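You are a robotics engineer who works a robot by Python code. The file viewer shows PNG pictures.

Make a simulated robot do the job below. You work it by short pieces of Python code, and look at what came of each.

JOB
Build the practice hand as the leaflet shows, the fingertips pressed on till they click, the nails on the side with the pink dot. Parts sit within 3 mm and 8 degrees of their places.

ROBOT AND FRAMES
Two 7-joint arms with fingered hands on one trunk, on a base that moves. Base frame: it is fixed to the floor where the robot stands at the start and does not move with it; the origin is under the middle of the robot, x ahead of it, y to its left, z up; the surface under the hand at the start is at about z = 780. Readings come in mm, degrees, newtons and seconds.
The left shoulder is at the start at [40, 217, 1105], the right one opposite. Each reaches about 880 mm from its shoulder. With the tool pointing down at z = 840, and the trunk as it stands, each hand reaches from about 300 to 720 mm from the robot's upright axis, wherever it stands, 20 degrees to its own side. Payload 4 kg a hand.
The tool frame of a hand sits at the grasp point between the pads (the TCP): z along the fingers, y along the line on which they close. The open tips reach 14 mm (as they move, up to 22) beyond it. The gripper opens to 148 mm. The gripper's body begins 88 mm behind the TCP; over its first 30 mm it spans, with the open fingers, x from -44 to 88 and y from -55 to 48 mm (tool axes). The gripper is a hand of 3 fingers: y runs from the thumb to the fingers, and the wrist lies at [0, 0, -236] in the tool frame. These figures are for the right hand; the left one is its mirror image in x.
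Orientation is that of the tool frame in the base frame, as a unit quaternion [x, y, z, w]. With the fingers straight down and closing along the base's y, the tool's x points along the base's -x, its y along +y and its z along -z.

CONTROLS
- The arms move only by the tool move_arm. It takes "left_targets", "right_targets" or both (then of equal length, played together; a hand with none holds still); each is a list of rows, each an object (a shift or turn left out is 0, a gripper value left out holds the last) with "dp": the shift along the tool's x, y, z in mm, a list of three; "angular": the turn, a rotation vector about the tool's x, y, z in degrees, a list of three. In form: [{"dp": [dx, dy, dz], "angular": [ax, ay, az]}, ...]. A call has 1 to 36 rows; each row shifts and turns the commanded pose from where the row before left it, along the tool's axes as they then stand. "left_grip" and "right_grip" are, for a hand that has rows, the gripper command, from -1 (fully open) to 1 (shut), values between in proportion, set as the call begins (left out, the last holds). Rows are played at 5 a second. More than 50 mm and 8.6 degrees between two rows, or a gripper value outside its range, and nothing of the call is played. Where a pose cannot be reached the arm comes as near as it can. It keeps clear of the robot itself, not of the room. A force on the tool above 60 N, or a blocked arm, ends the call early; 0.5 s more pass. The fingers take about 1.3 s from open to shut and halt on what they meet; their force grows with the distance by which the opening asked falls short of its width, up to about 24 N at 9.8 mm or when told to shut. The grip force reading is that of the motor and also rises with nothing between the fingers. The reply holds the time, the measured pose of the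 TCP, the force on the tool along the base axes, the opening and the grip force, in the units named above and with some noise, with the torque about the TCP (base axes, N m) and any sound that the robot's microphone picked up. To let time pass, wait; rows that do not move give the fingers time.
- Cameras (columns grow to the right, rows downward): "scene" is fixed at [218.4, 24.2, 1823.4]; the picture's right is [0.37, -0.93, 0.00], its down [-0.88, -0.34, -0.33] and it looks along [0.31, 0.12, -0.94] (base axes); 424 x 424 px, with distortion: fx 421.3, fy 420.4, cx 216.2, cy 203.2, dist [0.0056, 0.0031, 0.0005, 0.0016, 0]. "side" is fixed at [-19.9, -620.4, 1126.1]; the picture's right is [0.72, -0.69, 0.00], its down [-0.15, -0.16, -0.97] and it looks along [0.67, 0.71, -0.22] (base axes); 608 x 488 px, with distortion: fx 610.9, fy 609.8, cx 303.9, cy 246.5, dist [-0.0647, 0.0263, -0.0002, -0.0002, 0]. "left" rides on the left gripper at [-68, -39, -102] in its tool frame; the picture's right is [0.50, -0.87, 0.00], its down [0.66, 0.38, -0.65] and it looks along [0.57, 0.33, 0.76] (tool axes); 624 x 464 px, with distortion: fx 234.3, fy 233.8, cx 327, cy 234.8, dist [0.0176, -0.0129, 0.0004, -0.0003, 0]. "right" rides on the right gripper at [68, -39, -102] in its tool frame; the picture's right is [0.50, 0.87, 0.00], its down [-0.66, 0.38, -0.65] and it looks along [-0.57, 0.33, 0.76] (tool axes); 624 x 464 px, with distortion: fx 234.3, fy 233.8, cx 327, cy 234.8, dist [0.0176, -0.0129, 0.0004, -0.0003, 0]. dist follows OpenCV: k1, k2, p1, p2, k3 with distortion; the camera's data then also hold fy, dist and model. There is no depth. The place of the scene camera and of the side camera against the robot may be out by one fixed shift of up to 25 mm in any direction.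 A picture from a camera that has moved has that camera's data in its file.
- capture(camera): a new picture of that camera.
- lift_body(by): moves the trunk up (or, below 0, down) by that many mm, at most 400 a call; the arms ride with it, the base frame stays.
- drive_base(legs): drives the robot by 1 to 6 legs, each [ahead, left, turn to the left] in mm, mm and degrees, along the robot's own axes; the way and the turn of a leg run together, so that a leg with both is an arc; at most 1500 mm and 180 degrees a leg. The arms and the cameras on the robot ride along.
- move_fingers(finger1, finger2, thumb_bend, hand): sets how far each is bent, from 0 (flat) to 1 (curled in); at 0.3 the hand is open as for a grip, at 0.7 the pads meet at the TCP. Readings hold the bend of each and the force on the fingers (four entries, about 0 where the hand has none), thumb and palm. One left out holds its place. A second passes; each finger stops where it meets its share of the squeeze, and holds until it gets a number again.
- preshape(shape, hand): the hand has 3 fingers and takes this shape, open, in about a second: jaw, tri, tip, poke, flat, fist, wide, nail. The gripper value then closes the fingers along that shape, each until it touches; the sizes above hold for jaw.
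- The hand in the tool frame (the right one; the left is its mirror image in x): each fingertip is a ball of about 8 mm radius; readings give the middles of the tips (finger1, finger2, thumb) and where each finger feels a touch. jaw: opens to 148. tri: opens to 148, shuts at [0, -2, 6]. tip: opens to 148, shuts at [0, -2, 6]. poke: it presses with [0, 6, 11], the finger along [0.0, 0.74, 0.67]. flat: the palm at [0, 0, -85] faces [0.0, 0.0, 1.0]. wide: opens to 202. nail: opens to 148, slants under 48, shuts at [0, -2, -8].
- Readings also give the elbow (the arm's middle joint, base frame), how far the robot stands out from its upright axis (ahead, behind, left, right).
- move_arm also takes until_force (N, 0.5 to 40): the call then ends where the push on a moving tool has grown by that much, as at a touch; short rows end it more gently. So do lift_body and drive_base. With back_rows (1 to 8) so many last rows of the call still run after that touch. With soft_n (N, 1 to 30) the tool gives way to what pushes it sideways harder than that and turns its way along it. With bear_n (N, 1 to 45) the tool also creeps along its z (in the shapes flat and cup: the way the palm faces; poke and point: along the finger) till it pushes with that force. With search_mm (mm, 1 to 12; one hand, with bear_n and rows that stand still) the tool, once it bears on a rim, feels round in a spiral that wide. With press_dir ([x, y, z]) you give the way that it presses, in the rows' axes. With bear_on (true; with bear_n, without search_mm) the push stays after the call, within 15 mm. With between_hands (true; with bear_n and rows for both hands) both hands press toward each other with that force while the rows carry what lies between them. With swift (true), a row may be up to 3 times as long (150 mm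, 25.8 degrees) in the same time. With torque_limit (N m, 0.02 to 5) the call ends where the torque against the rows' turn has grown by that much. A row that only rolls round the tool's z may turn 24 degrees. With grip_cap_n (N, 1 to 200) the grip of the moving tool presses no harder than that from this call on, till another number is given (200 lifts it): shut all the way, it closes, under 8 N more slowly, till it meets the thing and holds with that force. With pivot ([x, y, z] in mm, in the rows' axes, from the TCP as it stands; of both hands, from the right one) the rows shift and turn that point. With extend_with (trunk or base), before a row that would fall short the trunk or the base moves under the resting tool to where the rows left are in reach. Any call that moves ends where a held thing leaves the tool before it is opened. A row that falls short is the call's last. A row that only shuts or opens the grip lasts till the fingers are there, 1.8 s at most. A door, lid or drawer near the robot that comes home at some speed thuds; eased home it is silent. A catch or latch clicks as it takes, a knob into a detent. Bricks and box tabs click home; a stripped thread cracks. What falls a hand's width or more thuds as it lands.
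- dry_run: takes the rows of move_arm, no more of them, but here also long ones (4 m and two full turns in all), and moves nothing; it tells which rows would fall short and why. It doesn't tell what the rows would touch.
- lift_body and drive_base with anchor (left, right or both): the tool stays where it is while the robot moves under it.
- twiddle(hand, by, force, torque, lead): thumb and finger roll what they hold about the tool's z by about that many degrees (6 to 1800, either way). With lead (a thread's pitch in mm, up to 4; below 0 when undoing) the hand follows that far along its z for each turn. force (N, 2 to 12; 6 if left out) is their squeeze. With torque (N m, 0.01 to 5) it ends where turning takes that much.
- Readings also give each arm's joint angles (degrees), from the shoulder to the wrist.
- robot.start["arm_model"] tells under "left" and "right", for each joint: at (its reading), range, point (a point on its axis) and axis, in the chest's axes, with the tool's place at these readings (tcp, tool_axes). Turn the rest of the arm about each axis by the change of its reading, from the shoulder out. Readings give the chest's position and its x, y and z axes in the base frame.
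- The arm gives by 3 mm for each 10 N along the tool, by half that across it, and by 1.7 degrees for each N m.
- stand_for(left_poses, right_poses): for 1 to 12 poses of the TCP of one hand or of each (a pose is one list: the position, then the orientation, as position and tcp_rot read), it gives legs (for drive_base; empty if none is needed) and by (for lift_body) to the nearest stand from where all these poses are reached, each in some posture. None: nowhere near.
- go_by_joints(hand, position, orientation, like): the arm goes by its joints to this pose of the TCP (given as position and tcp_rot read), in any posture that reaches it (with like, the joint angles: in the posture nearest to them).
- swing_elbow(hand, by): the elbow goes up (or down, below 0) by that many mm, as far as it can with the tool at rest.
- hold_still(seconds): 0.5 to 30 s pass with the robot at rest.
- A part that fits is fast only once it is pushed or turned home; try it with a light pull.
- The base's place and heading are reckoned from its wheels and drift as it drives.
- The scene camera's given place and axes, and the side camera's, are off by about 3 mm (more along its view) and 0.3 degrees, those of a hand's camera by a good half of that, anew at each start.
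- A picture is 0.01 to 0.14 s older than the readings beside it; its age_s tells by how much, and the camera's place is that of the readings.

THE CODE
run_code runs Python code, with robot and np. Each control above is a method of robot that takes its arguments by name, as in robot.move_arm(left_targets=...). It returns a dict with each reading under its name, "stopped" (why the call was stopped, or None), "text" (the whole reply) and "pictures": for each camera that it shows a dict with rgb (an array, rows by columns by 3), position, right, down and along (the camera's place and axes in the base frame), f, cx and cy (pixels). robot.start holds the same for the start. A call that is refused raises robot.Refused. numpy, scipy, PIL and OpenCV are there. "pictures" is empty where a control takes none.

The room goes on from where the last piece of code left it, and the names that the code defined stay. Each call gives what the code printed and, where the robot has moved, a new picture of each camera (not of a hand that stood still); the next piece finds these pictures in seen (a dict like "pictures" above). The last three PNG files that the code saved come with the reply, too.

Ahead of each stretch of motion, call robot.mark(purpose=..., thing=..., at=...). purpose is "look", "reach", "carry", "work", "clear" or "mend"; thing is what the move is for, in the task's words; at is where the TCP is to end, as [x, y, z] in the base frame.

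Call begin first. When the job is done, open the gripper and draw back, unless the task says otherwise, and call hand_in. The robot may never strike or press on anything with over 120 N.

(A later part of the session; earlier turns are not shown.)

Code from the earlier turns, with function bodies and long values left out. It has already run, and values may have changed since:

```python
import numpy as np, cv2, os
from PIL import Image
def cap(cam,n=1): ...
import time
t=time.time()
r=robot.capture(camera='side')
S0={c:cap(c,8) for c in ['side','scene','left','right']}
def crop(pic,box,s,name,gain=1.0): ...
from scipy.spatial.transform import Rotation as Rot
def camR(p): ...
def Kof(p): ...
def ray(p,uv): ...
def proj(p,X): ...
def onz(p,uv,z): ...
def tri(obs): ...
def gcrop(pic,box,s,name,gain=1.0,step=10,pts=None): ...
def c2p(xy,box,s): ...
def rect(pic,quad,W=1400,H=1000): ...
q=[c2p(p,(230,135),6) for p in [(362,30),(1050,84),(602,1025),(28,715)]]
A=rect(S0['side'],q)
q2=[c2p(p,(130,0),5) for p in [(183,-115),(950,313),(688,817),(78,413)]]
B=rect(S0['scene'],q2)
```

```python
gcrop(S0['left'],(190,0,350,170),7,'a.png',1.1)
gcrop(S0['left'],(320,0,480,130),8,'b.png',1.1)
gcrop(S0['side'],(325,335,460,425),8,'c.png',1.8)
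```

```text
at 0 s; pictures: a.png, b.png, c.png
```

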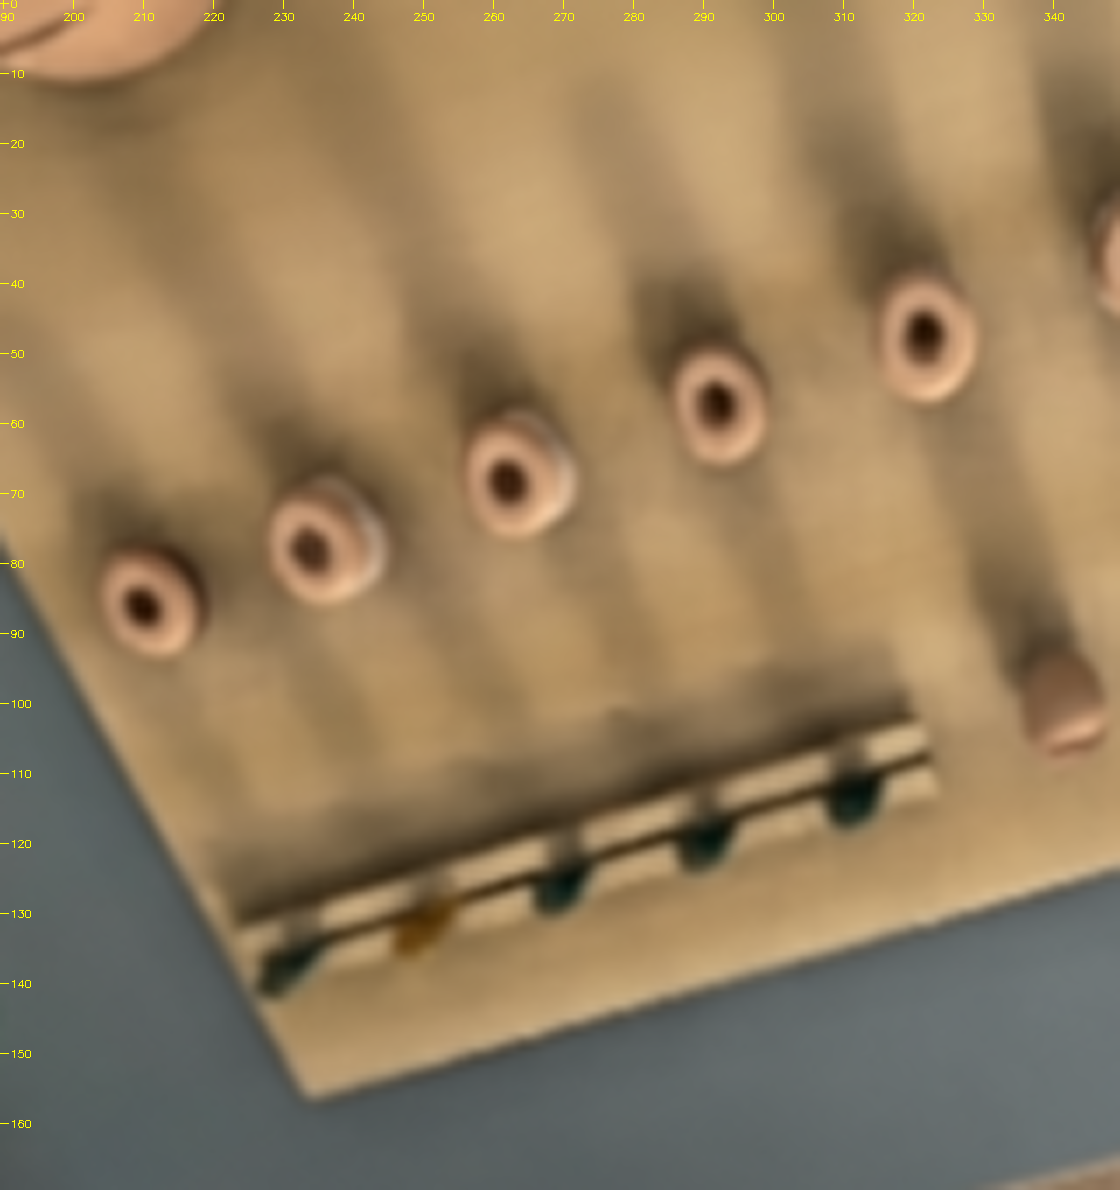

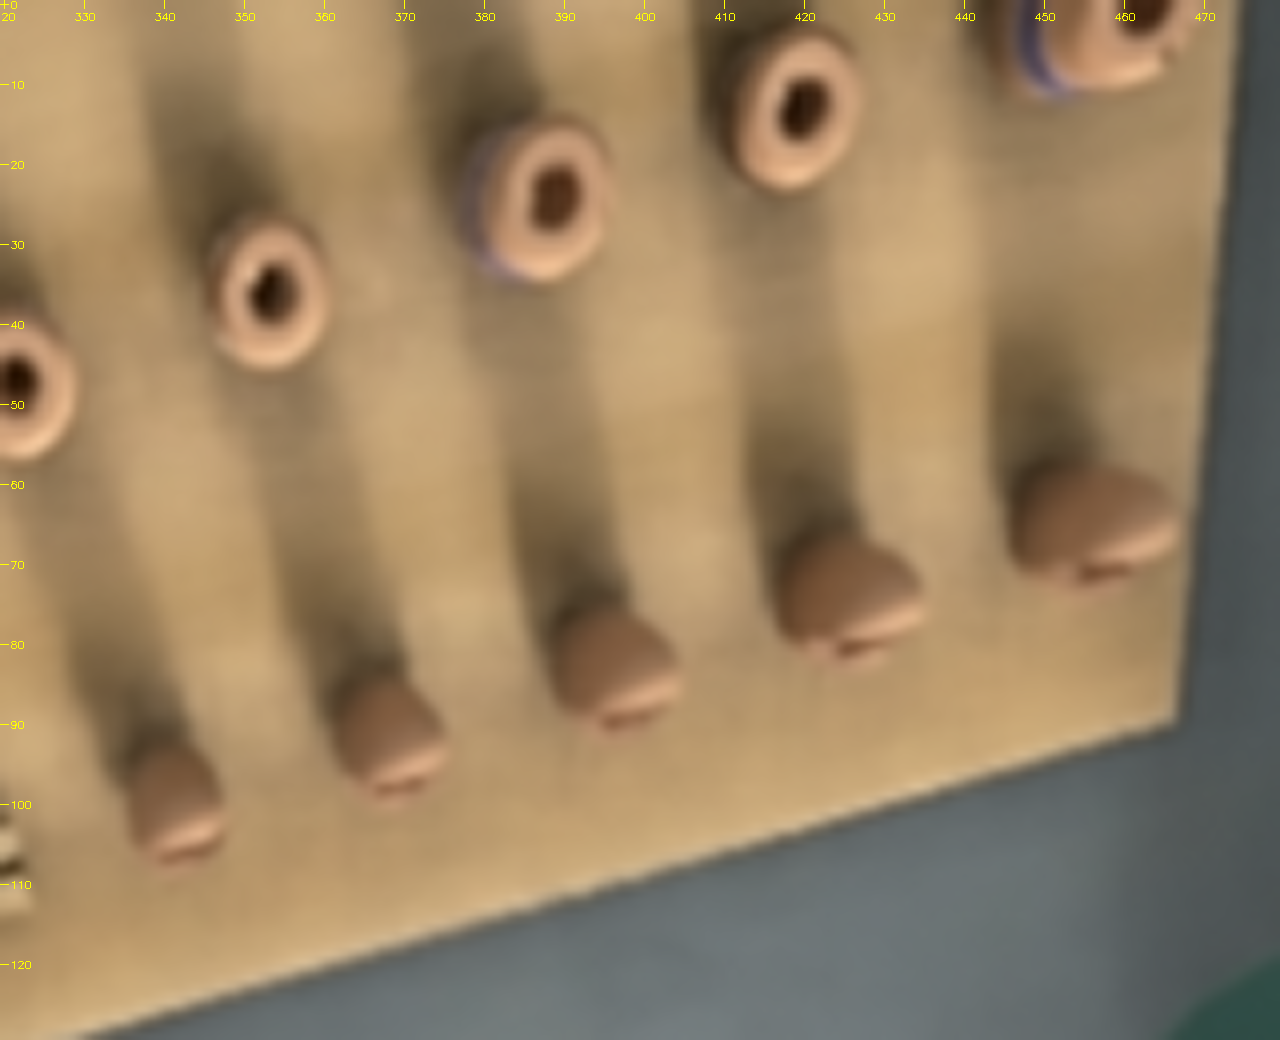

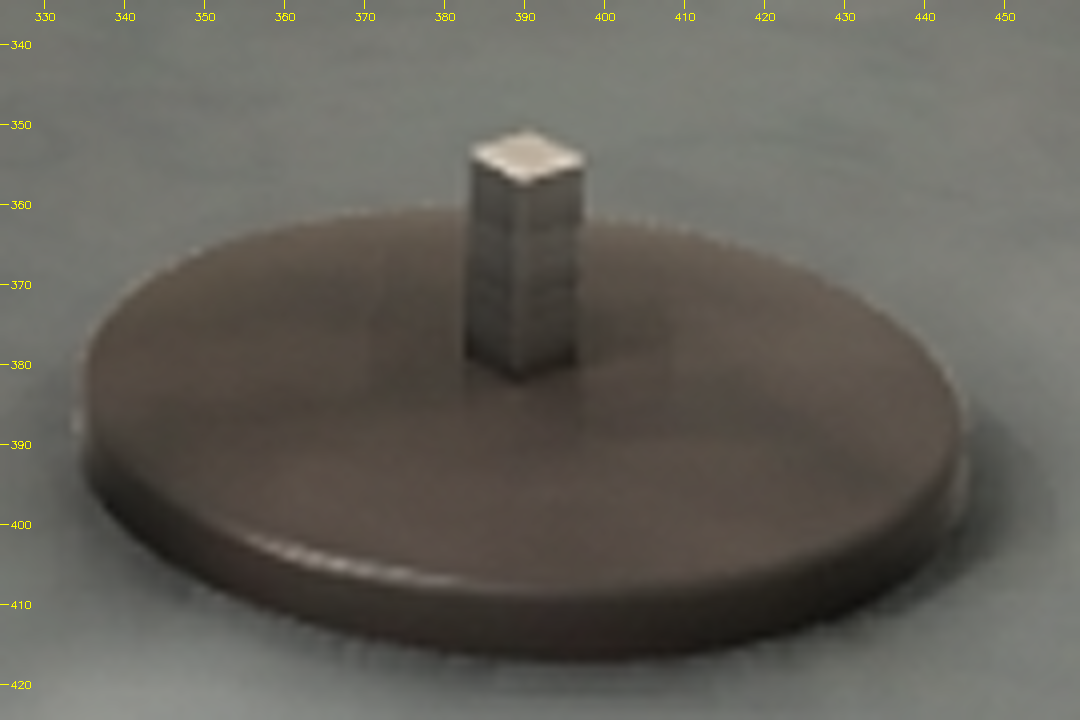

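```python
L,R_,SC,SD=S0['left'],S0['right'],S0['scene'],S0['side']
segL=[c2p(p,(190,0),7) for p in [(143,607),(311,549),(507,481),(716,403),(925,333)]]+[c2p(p,(320,0),8) for p in [(270,294),(556,198),(803,108),(1143,5)]]
segR=[c2p(p,(330,140),6) for p in [(792,753),(759,731),(716,689),(665,623),(633,604),(573,537),(524,496),(451,405),(402,368)]]
segS=[None]+[c2p(p,(95,80),6) for p in [(289,430),(357,473),(427,531),(493,566),(566,620),(636,661),(710,725),(784,765)]]
segD=[c2p(p,(110,170),6) for p in [(374,570),(413,567),(450,595),(485,652),(529,622),(571,684),(622,685),(669,785),(726,757)]]
col='k w w k b w b k b'.split()
for i in range(9):
    X,e=tri([(L,segL[i]),(R_,segR[i])])
    print(i,col[i],X,e,'scene d',None if segS[i] is None else np.array(segS[i])-proj(SC,X),'side d',np.array(segD[i])-proj(SD,X))
corn={'A':dict(L=c2p((312,1100),(190,0),7),SC=c2p((92,572),(95,80),6),SD=c2p((68,642),(110,170),6)),
'B':dict(L=c2p((1176,720),(320,0),8),R=c2p((591,60),(330,140),6),SC=c2p((695,1008),(95,80),6),SD=c2p((408,990),(110,170),6)),
'C':dict(R=c2p((67,472),(330,140),6),SC=c2p((999,612),(95,80),6),SD=c2p((1183,848),(110,170),6))}
print(tri([(L,corn['B']['L']),(R_,corn['B']['R'])]))
```

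```text
0 k [603.72 421.84 794.57] [2.4, 2.4] scene d None side d [  1.1  -11.17]
1 w [594.34 382.96 806.56] [2.8, 2.8] scene d [ 0.5  -7.37] side d [  1.45 -10.54]
2 w [584.62 345.11 808.22] [3.0, 3.0] scene d [ 0.43 -7.81] side d [ 1.28 -9.84]
3 k [574.47 308.65 797.64] [2.0, 2.0] scene d [ 0.51 -7.66] side d [  0.72 -10.77]
4 b [564.73 271.   816.28] [1.9, 1.9] scene d [ 0.5  -7.15] side d [  1.41 -11.33]
5 w [555.19 234.47 807.71] [2.3, 2.3] scene d [ 0.83 -7.36] side d [  0.96 -11.1 ]
6 b [545.51 196.73 817.56] [2.5, 2.5] scene d [ 0.52 -7.5 ] side d [  1.61 -11.4 ]
7 k [535.87 159.78 799.26] [2.5, 2.5] scene d [ 0.67 -7.49] side d [  0.73 -11.55]
8 b [525.79 123.01 817.48] [2.4, 2.4] scene d [ 0.91 -7.12] side d [  1.96 -12.23]
(array([424.05, 120.83, 782.68]), [2.3, 2.3])
at 0 s; pictures: none, as the robot has not moved
```

```python
for c in ['left','right']:
    for i in range(3):
        p=robot.capture(camera=c)['pictures'][c]; print(c,p['position'],np.round(p['along'],4).tolist(),p['age_s'])
st=robot.start
def pose(r,h): return np.array(r[h+'_position'],float),Rot.from_quat(r[h+'_tcp_rot']).as_matrix()
for h in ['left','right']:
    p,R=pose(st,h); print(h,st[h+'_position'],st[h+'_tcp_rot'],(S0[h]['position']-p)@R, R.T@camR(S0[h]))
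tips=np.vstack([pose(st,h)[0]+np.array(st[h+'_fingertips'])@pose(st,h)[1].T for h in['left','right']])
print(tips)
gcrop(SD,(80,0,360,160),5,'a.png',1.3,pts=proj(SD,tips))
gcrop(L,(0,0,624,464),2,'b.png',1.0,step=50,pts=proj(L,tips[:3]))
gcrop(SC,(260,140,424,310),6,'c.png',1.3,pts=proj(SC,tips))
```

```text
left [ 571.8  260.1 1163.3] [-0.567, 0.3255, -0.7567] 0.078
left [ 571.8  260.1 1163.3] [-0.567, 0.3255, -0.7567] 0.078
left [ 571.8  260.1 1163.3] [-0.567, 0.3255, -0.7567] 0.078
right [ 377.2 -125.7 1216.3] [0.565, 0.3265, -0.7578] 0.096
right [ 377.2 -125.7 1216.3] [0.565, 0.3265, -0.7578] 0.096
right [ 377.2 -125.7 1216.3] [0.565, 0.3265, -0.7578] 0.096
left [506.1, 299.9, 1061.4] [0.0, 1.0, -0.001, 0.0] [ -65.7   -40.   -101.82] [[ 0.5   0.66  0.57]
 [-0.87  0.38  0.33]
 [ 0.   -0.65  0.76]]
right [444.3, -87.2, 1114.9] [0.001, 1.0, 0.0, -0.001] [  67.23  -38.63 -101.27] [[ 0.5  -0.66 -0.57]
 [ 0.87  0.38  0.33]
 [-0.   -0.65  0.76]]
[[ 576.8   340.89 1054.92]
 [ 435.    341.79 1055.32]
 [ 506.1   217.59 1054.96]
 [ 373.47  -45.66 1109.14]
 [ 514.87  -46.54 1108.46]
 [ 444.52 -168.6  1108.3 ]]
at 0 s; pictures: a.png, b.png, c.png
```

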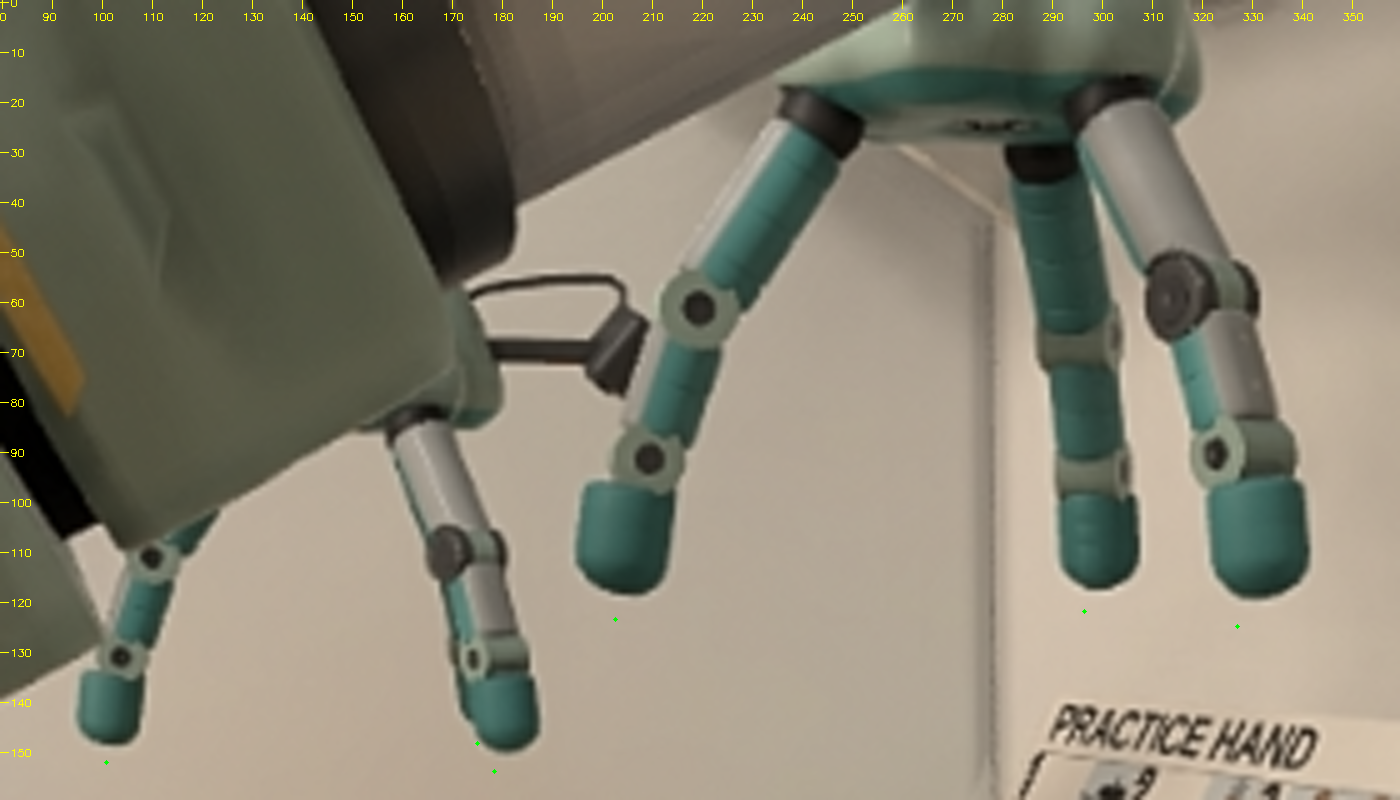

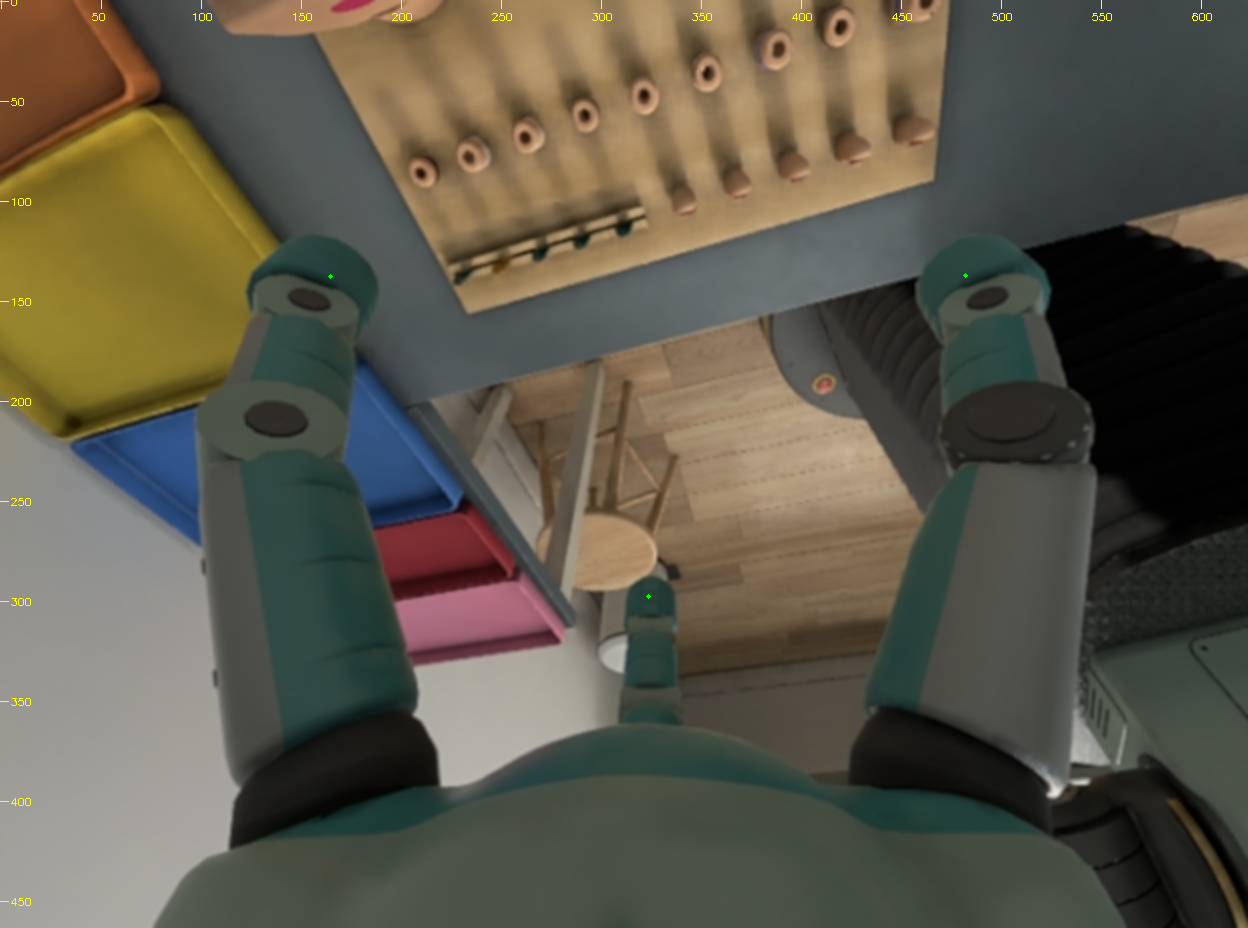

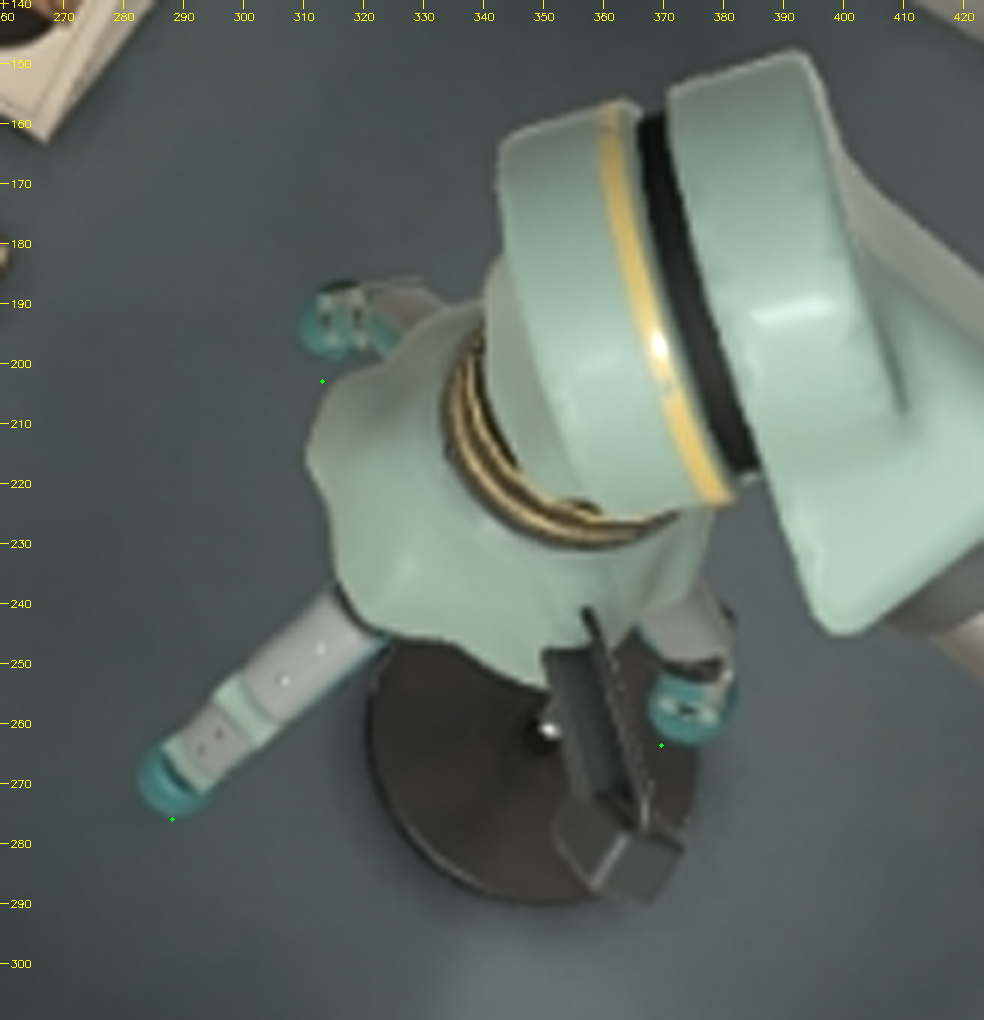

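```python
a=robot.capture(camera='side')['pictures']['side']['rgb'].astype(int);b=robot.capture(camera='side')['pictures']['side']['rgb'].astype(int)
print('noise',(a-b).std())
gcrop(SD,(190,172,250,282),10,'a.png',1.3,step=5)
gcrop(SC,(135,80,195,145),14,'b.png',1.3,step=5)
gcrop(R_,(405,255,465,345),12,'c.png',1.3,step=5)
```

```text
noise 1.0857869407334821
at 0 s; pictures: a.png, b.png, c.png
```

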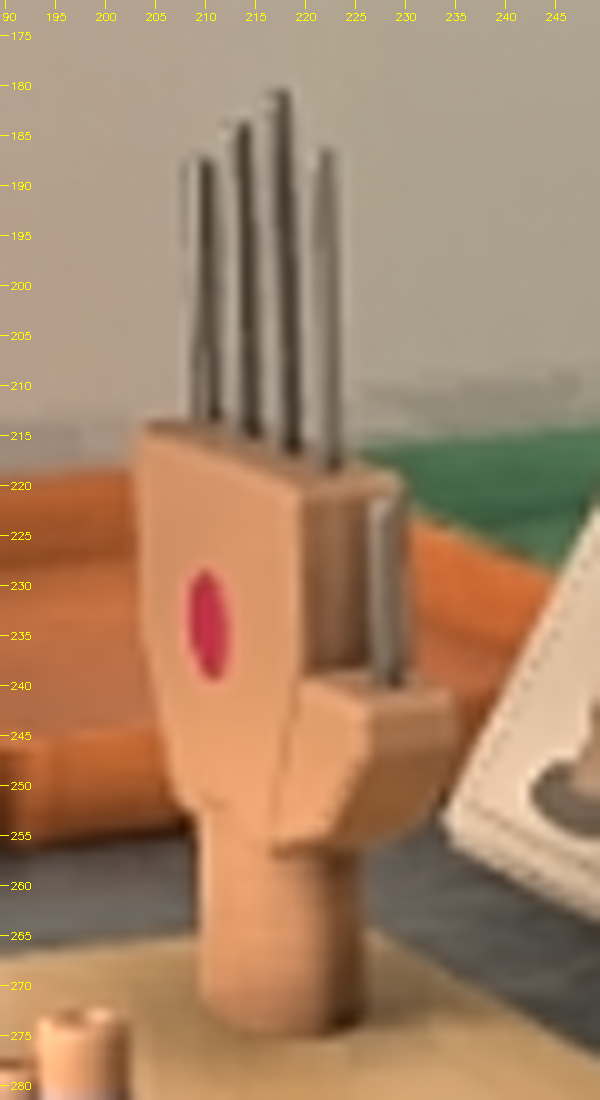

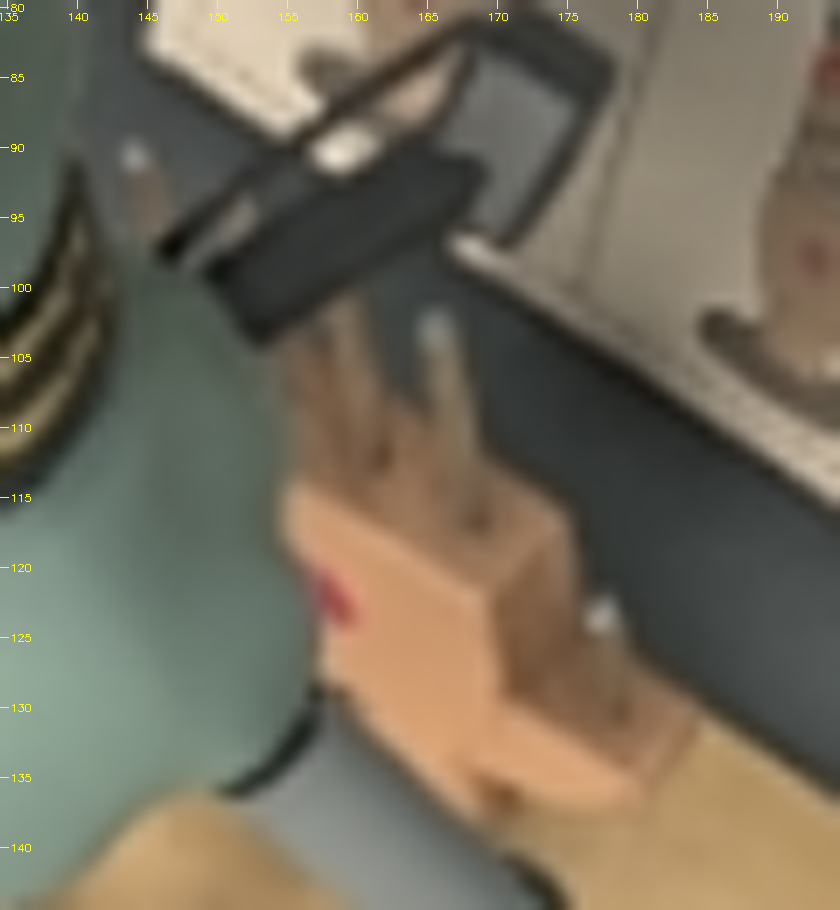

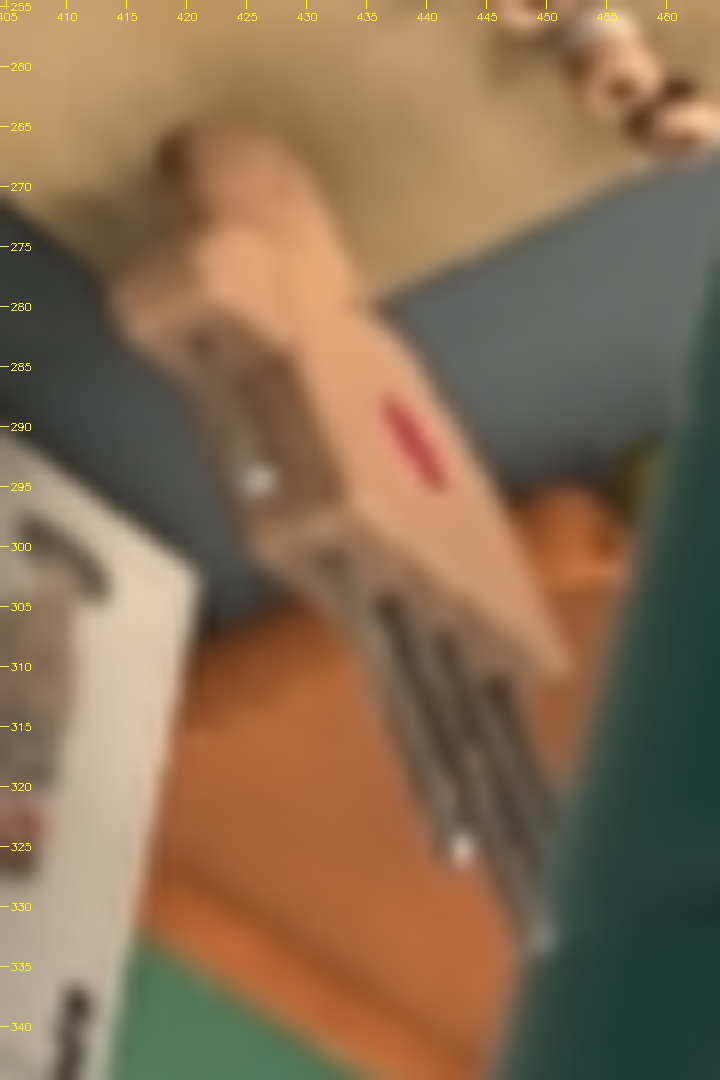

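```python
from scipy.optimize import least_squares
def adj(p,x):
    q=dict(p); Rm=Rot.from_rotvec(np.radians(x[3:6])).as_matrix()@camR(p)
    q['position']=np.array(p['position'])+x[:3]; q['right'],q['down'],q['along']=Rm.T; return q
OB={}
for i in range(9):
    OB['s%d'%i]={k:v for k,v in dict(L=segL[i] if i<8 else None,R=segR[i],SC=segS[i],SD=segD[i]).items() if v is not None}
OB.update(corn)
OB['post']=dict(R=c2p((415,585),(180,30),8),SD=c2p((527,157),(325,335),8),SC=c2p((549,730),(260,140),6))
OB['thumb']=dict(SD=(227.6,221.5),SC=(177.4,123.3),R=(426,294.5))
OB['index']=dict(SD=(222.1,186.5),SC=(165.5,102.8),R=(443,325.3))
OB['middle']=dict(SD=(217.3,180.6),R=(449.5,332.5))
OB['little']=dict(SD=(209.5,187.4),SC=(144,90.5))
OB['lbr']=dict(SD=c2p((602,1025),(230,135),6),SC=c2p((1036,502),(95,80),6),R=c2p((300,73),(270,220),5))
OB['ltr']=dict(SD=c2p((1050,84),(230,135),6),SC=c2p((950,313),(130,0),5),R=c2p((28,742),(270,220),5))
OB['lbl']=dict(SD=c2p((28,715),(230,135),6),SC=c2p((78,413),(130,0),5),R=(421,302.5))
OB['pcorn']=dict(SD=(219.3,220.5),SC=(169.3,122),R=(433.3,297.3))
OB['tcorn']=dict(SD=(226.3,242.5),SC=(179.5,135.5))
cams=dict(L=L,R=R_,SC=SC,SD=SD); cn=list(cams); names=list(OB)
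padb={3:(627,596),4:(1099,590),5:(1258,599),1:(110,745),2:(507,751)}
ctr=[pose(st,'left')[0]]*3+[pose(st,'right')[0]]*3
def padpt(i,dz):
    d=tips[i]-ctr[i]; d[2]=0; return tips[i]+2*d/np.linalg.norm(d)+[0,0,-dz]
padS={3:(172,778),4:(335,322),5:(693,705)}
def res(x):
    cs={n:adj(cams[n],x[6*i:6*i+6]) for i,n in enumerate(cn)}; sh=x[24:27]; X=x[27:].reshape(-1,3); r=[]
    for j,n in enumerate(names):
        for c,uv in OB[n].items(): r+=list((proj(cs[c],X[j])-uv)/(0.25 if n[0]=='s' and c!='SD' else 0.5))
    for i,uv in padb.items(): r+=list((proj(cs['SD'],padpt(i,8))-c2p(uv,(80,0),5))/1.0)
    for i,uv in padS.items(): r+=list((proj(cs['SC'],padpt(i,-4))-c2p(uv,(260,140),6))/1.2)
    r+=list(x[0:3]/1.3)+list(x[3:6]/.17)+list(x[6:9]/1.3)+list(x[9:12]/.17)
    r+=list((x[12:15]-sh)/3)+list(x[15:18]/.3)+list((x[18:21]-sh)/3)+list(x[21:24]/.3)+list(sh/20)
    return np.array(r)
X0=np.array([tri([(cams[c],uv) for c,uv in OB[n].items()])[0] for n in names])
sol=least_squares(res,np.r_[np.zeros(27),X0.ravel()],loss='soft_l1')
x=sol.x; print(sol.cost,len(sol.fun))
for i,n in enumerate(cn): print(n,x[6*i:6*i+6])
W={n:x[27:].reshape(-1,3)[j] for j,n in enumerate(names)}
for n in names: print(n,W[n])
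C0={n:adj(cams[n],x[6*i:6*i+6]) for i,n in enumerate(cn)}; camx={n:x[6*i:6*i+6] for i,n in enumerate(cn)}
for h,n in(('left','L'),('right','R')):
    p,R=pose(st,h); print(h,(C0[n]['position']-p)@R)
```

```text
53.42329351056372 185
L [ 1.23 -0.51 -0.32 -0.1  -0.16  0.1 ]
R [-0.14  0.11  0.25  0.41  0.09  0.  ]
SC [ -8.79  -2.22 -12.01  -0.16   0.14   0.4 ]
SD [ -9.14  -0.52 -12.83  -0.07  -0.04  -0.22]
s0 [602.86 418.15 802.86]
s1 [593.53 380.85 813.12]
s2 [584.1  344.04 813.79]
s3 [574.69 307.82 803.32]
s4 [565.16 270.64 821.36]
s5 [555.6  234.68 812.28]
s6 [546.04 197.49 821.75]
s7 [536.55 160.86 803.2 ]
s8 [526.28 123.1  822.23]
A [514.7  467.46 785.37]
B [425.51 121.54 784.57]
C [639.32  66.12 784.57]
post [ 513.81 -204.74  826.86]
thumb [659.27 303.22 899.86]
index [667.31 330.73 963.77]
middle [669.99 348.82 973.6 ]
little [684.25 395.31 954.62]
lbr [697.47  69.32 779.98]
ltr [ 843.16   31.73 1043.41]
lbl [806.11 479.52 781.58]
pcorn [655.84 323.62 900.08]
tcorn [648.88 296.03 861.78]
left [ -66.93  -40.52 -101.5 ]
right [  67.36  -38.52 -101.52]
at 0 s; pictures: none, as the robot has not moved
```

```python
SCc,SDc,Lc,Rc=C0['SC'],C0['SD'],C0['L'],C0['R']
for uv in [(60,176),(200,277),(386,414)]: print('table edge',onz(SCc,uv,779))
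for uv in [(206,202),(450,144)]: print('table edge L',onz(Lc,uv,779))
print('leg',onz(SCc,(312,370),740),onz(SCc,(335,378),500))
print('base rim',[onz(Lc,uv,200) for uv in[(386,160),(392,185),(410,203),(428,208)]])
pc=[c2p(p,(180,30),8) for p in[(399,532),(465,579),(435,641),(364,594)]]
Q=np.array([onz(Rc,p,827) for p in pc]);print(Q,np.diff(np.vstack([Q,Q[:1]]),axis=0))
pc=[c2p(p,(325,335),8) for p in[(470,153),(528,131),(585,160),(524,182)]]
Q=np.array([onz(SDc,p,827) for p in pc]);print(Q,np.diff(np.vstack([Q,Q[:1]]),axis=0))
def Rdown(yaw):  # yaw 0: thumb toward -y
    return Rot.from_euler('z',yaw,degrees=True).as_matrix()@np.diag([-1.,1,-1])
def q_of(R): return Rot.from_matrix(R).as_quat().tolist()
poses=[[683,361,990]+q_of(Rdown(-104.5)),[683,361,894]+q_of(Rdown(-104.5)),[514,-205,1030]+q_of(Rdown(-90)),[514,-232,930]+q_of(Rdown(0)),[514,-170,1000]+q_of(Rdown(-60)),[603,418,800]+q_of(Rdown(-45)),[520,430,815]+q_of(Rdown(-104.5)),[470,135,800]+q_of(Rdown(-14.5))]
print(robot.stand_for(left_poses=poses))
Image.fromarray(cv2.resize(SC['rgb'],None,fx=2.5,fy=2.5,interpolation=cv2.INTER_CUBIC)).save('a.png')
Image.fromarray(cv2.resize(np.clip(SD['frgb']*1.4,0,255).astype(np.uint8),None,fx=2,fy=2,interpolation=cv2.INTER_CUBIC)).save('b.png')
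```

```text
table edge [458.16 566.21 779.  ]
table edge [349.23 118.81 779.  ]
table edge [ 223.81 -376.43  779.  ]
table edge L [474.64 583.28 779.  ]
table edge L [356.17 154.57 779.  ]
leg [ 250.53 -206.95  740.  ] [ 263.95 -325.83  500.  ]
base rim [array([ 94.67, 244.3 , 200.  ]), array([-31.38, 262.39, 200.  ]), array([-167.98,  219.99,  200.  ]), array([-240.6 ,  152.03,  200.  ])]
[[ 506.78 -209.41  827.  ]
 [ 508.32 -197.01  827.  ]
 [ 521.28 -198.95  827.  ]
 [ 519.97 -212.34  827.  ]] [[  1.54  12.39   0.  ]
 [ 12.96  -1.94   0.  ]
 [ -1.31 -13.39   0.  ]
 [-13.19   2.93   0.  ]]
[[ 509.25 -198.18  827.  ]
 [ 522.13 -198.93  827.  ]
 [ 519.43 -211.76  827.  ]
 [ 506.45 -210.56  827.  ]] [[ 12.88  -0.75   0.  ]
 [ -2.7  -12.83   0.  ]
 [-12.98   1.2    0.  ]
 [  2.8   12.38   0.  ]]
{'stopped': None, 'text': 'legs: [[0.0, 75.0, 0.0], [0.0, 0.0, -60.0]]\nby: 0.0', 'legs': [[0.0, 75.0, 0.0], [0.0, 0.0, -60.0]], 'by': 0.0, 'pictures': {}}
at 0 s; pictures: scene, side, a.png, b.png
```

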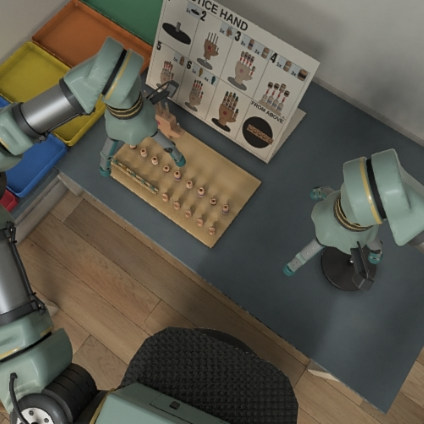

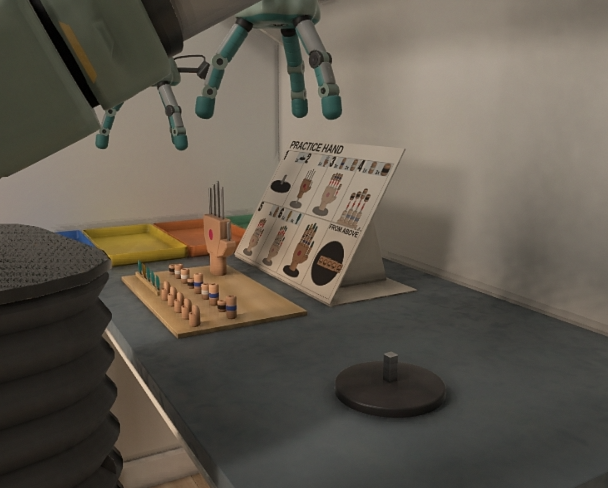

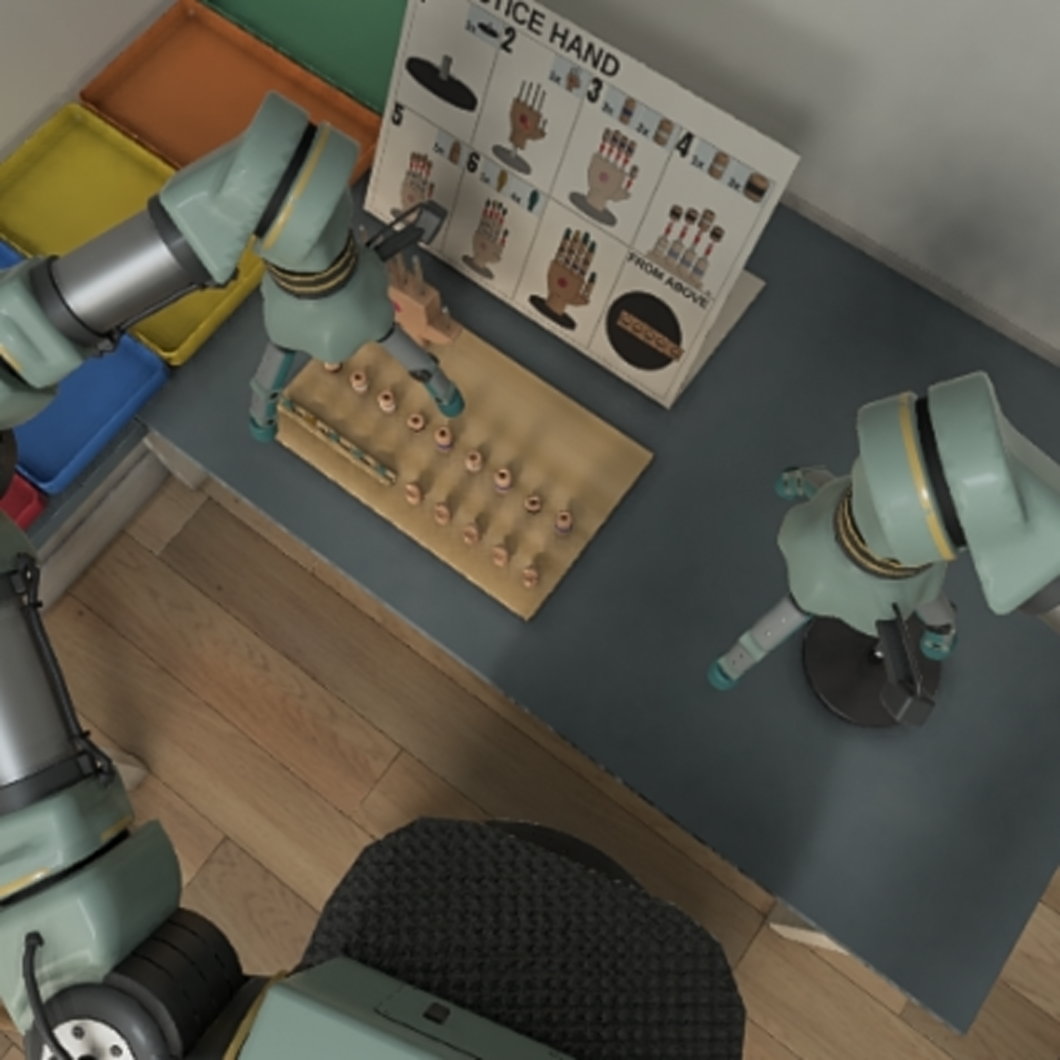

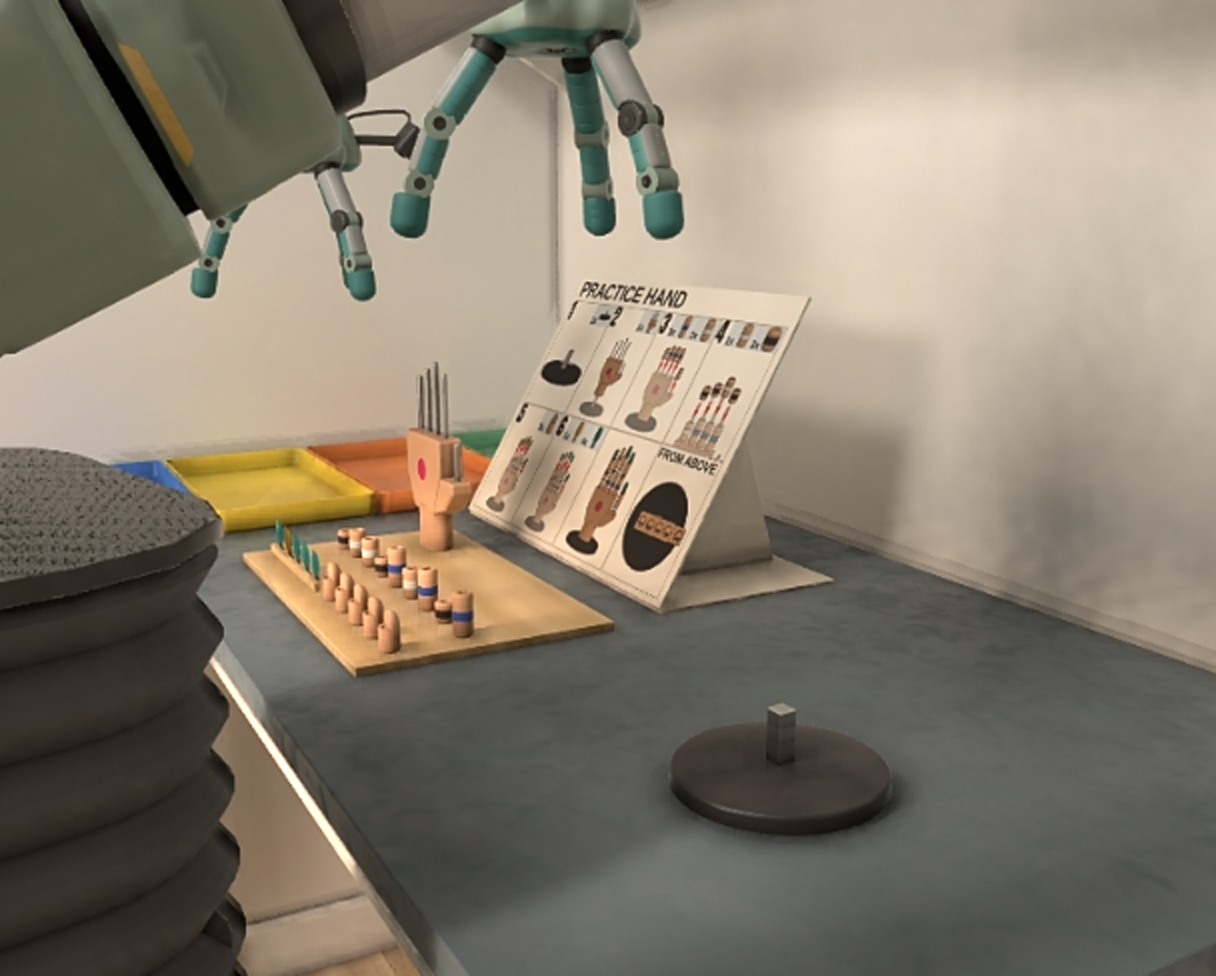

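```python
AM=st['arm_model']
def fk(h,q):
    m=AM[h]; R=np.eye(3);t=np.zeros(3);pts=[]
    for i in range(7):
        a=np.array(m['axis'][i]);a=a/np.linalg.norm(a);p=np.array(m['point'][i])
        pts.append(R@p+t)
        Ri=Rot.from_rotvec(a*np.radians(q[i]-m['at'][i])).as_matrix()
        t=R@(p-Ri@p)+t;R=R@Ri
    return R@np.array(m['tcp'])+t,R@np.array(m['tool_axes']).T,np.array(pts)
def ik(h,p,R,q0,w=0.05):
    lo,hi=np.array(AM[h]['range']).T
    def f(q):
        a,B,_=fk(h,q); return np.r_[a-p,np.degrees(Rot.from_matrix(B@R.T).as_rotvec())*3,w*(q-q0)]
    s=least_squares(f,np.clip(q0,lo+3,hi-3),bounds=(lo+2,hi-2)); return s.x,np.linalg.norm(s.fun[:6])
def tochest(p,R,bx,by,hd,dz):
    Z=Rot.from_euler('z',hd,degrees=True).as_matrix(); c=np.array([bx,by,1103+dz])+Z@[5.3,0,0]
    return Z.T@(np.array(p)-c),Z.T@R
T=[('palm hi',[669,365,1010],75.5),('palm',[669,365,894],75.5),('stand',[507,-204,960],81.5),('mid',[514,-216,1035],81.5),('mid',[514,-216,1035],141.5),('lit',[519,-172,990],51.5),('th',[505,-266,930],111.5),('s0',[603,418,803],45),('nail',[540,440,815],135.5),('f0',[470,135,803],105.5)]
q0=np.array(AM['left']['at'])
for cand in [(0,0,-30,0),(0,0,-40,0),(0,0,-40,60),(0,0,-50,60),(15,40,-50,60)]:
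    print(cand)
    for n,p,y in T:
        pp,RR=tochest(p,Rdown(y),*cand); qq=q0.copy(); qq[6]+=y
        q,e=ik('left',pp,RR,qq); print('  ',n,np.round(q),round(e,1),'sh-wr',round(np.linalg.norm(fk('left',q)[2][5]-[35,215.6,1])))
```

```text
(0, 0, -30, 0)
   palm hi [ 127.   75. -112.   64. -138.  135.  -48.] 0.1 sh-wr 580
   palm [ 105.   80. -104.   70. -124.  112.  -31.] 0.0 sh-wr 563
   stand [  96.   19.  -82.   82. -130.  125.   41.] 0.1 sh-wr 528
   mid [ 105.   15.  -85.   72. -126.  130.   33.] 0.1 sh-wr 559
   mid [ 105.   15.  -85.   72. -126.  130.   93.] 0.1 sh-wr 559
   lit [  99.   24.  -83.   84. -128.  127.    8.] 0.1 sh-wr 521
   th [  93.    9.  -84.   68. -130.  120.   70.] 0.1 sh-wr 568
   s0 [ 102.   93. -114.   82. -117.   94.  -54.] 0.1 sh-wr 529
   nail [ 108.  105. -112.   94. -127.  104.   33.] 0.1 sh-wr 485
   f0 [  86.   75. -100.  130. -129.   96.   72.] 0.1 sh-wr 336
(0, 0, -40, 0)
   palm hi [ 168.   86. -144.   64. -162.  154.  -65.] 9.4 sh-wr 579
   palm [ 108.   96. -100.   75. -135.  120.  -37.] 0.0 sh-wr 549
   stand [  95.   33.  -81.   93. -130.  127.   47.] 0.1 sh-wr 490
   mid [ 105.   30.  -84.   84. -127.  133.   39.] 0.1 sh-wr 522
   mid [ 105.   30.  -84.   84. -127.  133.   99.] 0.1 sh-wr 522
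   lit [  99.   38.  -82.   95. -128.  129.   13.] 0.1 sh-wr 484
   th [  92.   24.  -82.   81. -132.  123.   77.] 0.1 sh-wr 530
   s0 [ 108.  110. -112.   85. -128.  103.  -61.] 0.1 sh-wr 520
   nail [ 105.  120. -104.   96. -133.  109.   27.] 0.1 sh-wr 480
   f0 [  99.   91. -115.  136. -130.   95.   73.] 0.1 sh-wr 308
(0, 0, -40, 60)
   palm hi [ 109.   94.  -90.   73. -149.  137.  -49.] 0.1 sh-wr 554
   palm [ 106.   96. -111.   75. -123.  104.  -28.] 0.0 sh-wr 549
   stand [  87.   34.  -81.   95. -133.  122.   50.] 0.1 sh-wr 483
   mid [  97.   31.  -82.   88. -129.  128.   44.] 0.1 sh-wr 506
   mid [  97.   31.  -82.   88. -129.  128.  104.] 0.1 sh-wr 506
   lit [  91.   39.  -81.   98. -130.  124.   18.] 0.1 sh-wr 472
   th [  85.   24.  -82.   82. -135.  118.   79.] 0.1 sh-wr 526
   s0 [ 113.  109. -126.   81. -122.   90.  -56.] 0.1 sh-wr 531
   nail [ 110.  120. -117.   93. -130.   98.   31.] 0.1 sh-wr 491
   f0 [  88.   87. -117.  132. -134.   81.   81.] 0.2 sh-wr 326
(0, 0, -50, 60)
   palm hi [  89.  109.  -74.   75. -143.  133.  -48.] 0.1 sh-wr 549
   palm [ 106.  112. -103.   77. -132.  111.  -35.] 0.0 sh-wr 544
   stand [  87.   48.  -81.  105. -131.  121.   56.] 0.1 sh-wr 445
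   mid [  97.   46.  -82.   99. -129.  129.   49.] 0.1 sh-wr 470
   mid [  97.   46.  -82.   99. -129.  129.  109.] 0.1 sh-wr 470
   lit [  92.   54.  -82.  107. -128.  123.   23.] 0.1 sh-wr 436
   th [  84.   39.  -80.   94. -134.  118.   85.] 0.1 sh-wr 488
   s0 [ 111.  124. -115.   81. -130.   97.  -64.] 0.1 sh-wr 531
   nail [ 106.  134. -109.   92. -133.  101.   24.] 0.1 sh-wr 495
   f0 [ 120.  112. -140.  136. -144.  100.   65.] 0.1 sh-wr 307
(15, 40, -50, 60)
   palm hi [  92.  110.  -76.   85. -143.  135.  -40.] 0.1 sh-wr 518
   palm [ 107.  113. -104.   87. -133.  112.  -26.] 0.1 sh-wr 513
   stand [  87.   42.  -79.  100. -133.  122.   57.] 0.1 sh-wr 464
   mid [  97.   39.  -81.   93. -130.  129.   50.] 0.1 sh-wr 489
   mid [  97.   39.  -81.   94. -130.  129.  110.] 0.1 sh-wr 489
   lit [  91.   47.  -80.  103. -130.  124.   25.] 0.1 sh-wr 452
   th [  84.   32.  -80.   87. -135.  119.   85.] 0.1 sh-wr 511
   s0 [ 111.  126. -116.   91. -132.   98.  -56.] 0.1 sh-wr 496
   nail [ 107.  136. -110.  102. -135.  102.   32.] 0.1 sh-wr 458
   f0 [ 101.   97. -133.  139. -140.   85.   88.] 0.2 sh-wr 293
at 0 s; pictures: none, as the robot has not moved
```

```python
ol=[(125,385),(135,355),(150,338),(165,328),(190,327),(220,338),(250,355),(282,375),(297,405),(297,423)]
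for z in (900,950):
    Pz=np.array([onz(SCc,uv,z) for uv in ol]); print(z,np.hypot(Pz[:,0],Pz[:,1]).round(),Pz[:,:2].round().tolist(),proj(SDc,Pz).round().tolist())
ftD=[c2p(p,(110,170),6) for p in[(513,810),(462,770),(418,731),(378,697),(339,665)]]
ftS=[c2p(p,(95,80),6) for p in[(704,900),(630,851),(560,799),(491,748),(422,698)]]
ftL=[c2p(p,(320,0),8) for p in[(1150,522),(900,604),(655,684),(420,754),(198,820)]]
for i in range(5): print('tip',i,tri([(SDc,ftD[i]),(SCc,ftS[i]),(Lc,ftL[i])]))
nD=[c2p(p,(110,170),6) for p in[(281,630),(250,605),(226,582),(200,560),(174,540)]]
nL=[c2p(p,(190,0),7) for p in[(848,824),(700,867),(552,911),(408,953),(268,995)]]
for i in range(5): print('nail',i,tri([(SDc,nD[i]),(Lc,nL[i])]))
print('palm base',onz(SDc,(217.6,274.8),785), 'disc',onz(SDc,c2p((518,380),(325,335),8),791))
```

```text
900 [182. 218. 236. 248. 245. 233. 229. 245. 238. 225.] [[79.0, 164.0], [137.0, 169.0], [179.0, 155.0], [208.0, 134.0], [229.0, 87.0], [232.0, 21.0], [224.0, -47.0], [213.0, -120.0], [172.0, -165.0], [142.0, -174.0]] [[-109.0, 303.0], [-55.0, 292.0], [-15.0, 288.0], [16.0, 287.0], [48.0, 291.0], [73.0, 304.0], [94.0, 320.0], [117.0, 343.0], [98.0, 370.0], [68.0, 384.0]]
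950 [178. 215. 233. 245. 243. 232. 228. 241. 233. 219.] [[86.0, 156.0], [141.0, 161.0], [180.0, 148.0], [208.0, 128.0], [228.0, 83.0], [231.0, 21.0], [224.0, -44.0], [213.0, -112.0], [174.0, -154.0], [146.0, -164.0]] [[-107.0, 261.0], [-55.0, 252.0], [-16.0, 249.0], [13.0, 248.0], [44.0, 251.0], [69.0, 260.0], [88.0, 273.0], [109.0, 290.0], [90.0, 310.0], [61.0, 320.0]]
tip 0 (array([464.94, 132.42, 817.7 ]), [1.6, 3.1, 2.2])
tip 1 (array([473.03, 167.95, 818.36]), [1.6, 3.4, 2.5])
tip 2 (array([482.26, 203.48, 819.3 ]), [1.5, 2.9, 2.0])
tip 3 (array([491.85, 238.84, 819.41]), [1.4, 2.7, 1.8])
tip 4 (array([501.13, 274.06, 819.65]), [1.1, 2.6, 2.0])
nail 0 (array([509.83, 320.68, 820.21]), [0.4, 0.4])
nail 1 (array([517.18, 350.11, 820.67]), [0.2, 0.2])
nail 2 (array([525.48, 379.97, 820.85]), [0.3, 0.3])
nail 3 (array([533.45, 410.19, 820.91]), [0.3, 0.3])
nail 4 (array([541.21, 440.87, 820.57]), [0.2, 0.2])
palm base [663.24 347.36 785.  ] disc [ 514.01 -205.1   791.  ]
at 0 s; pictures: none, as the robot has not moved
```

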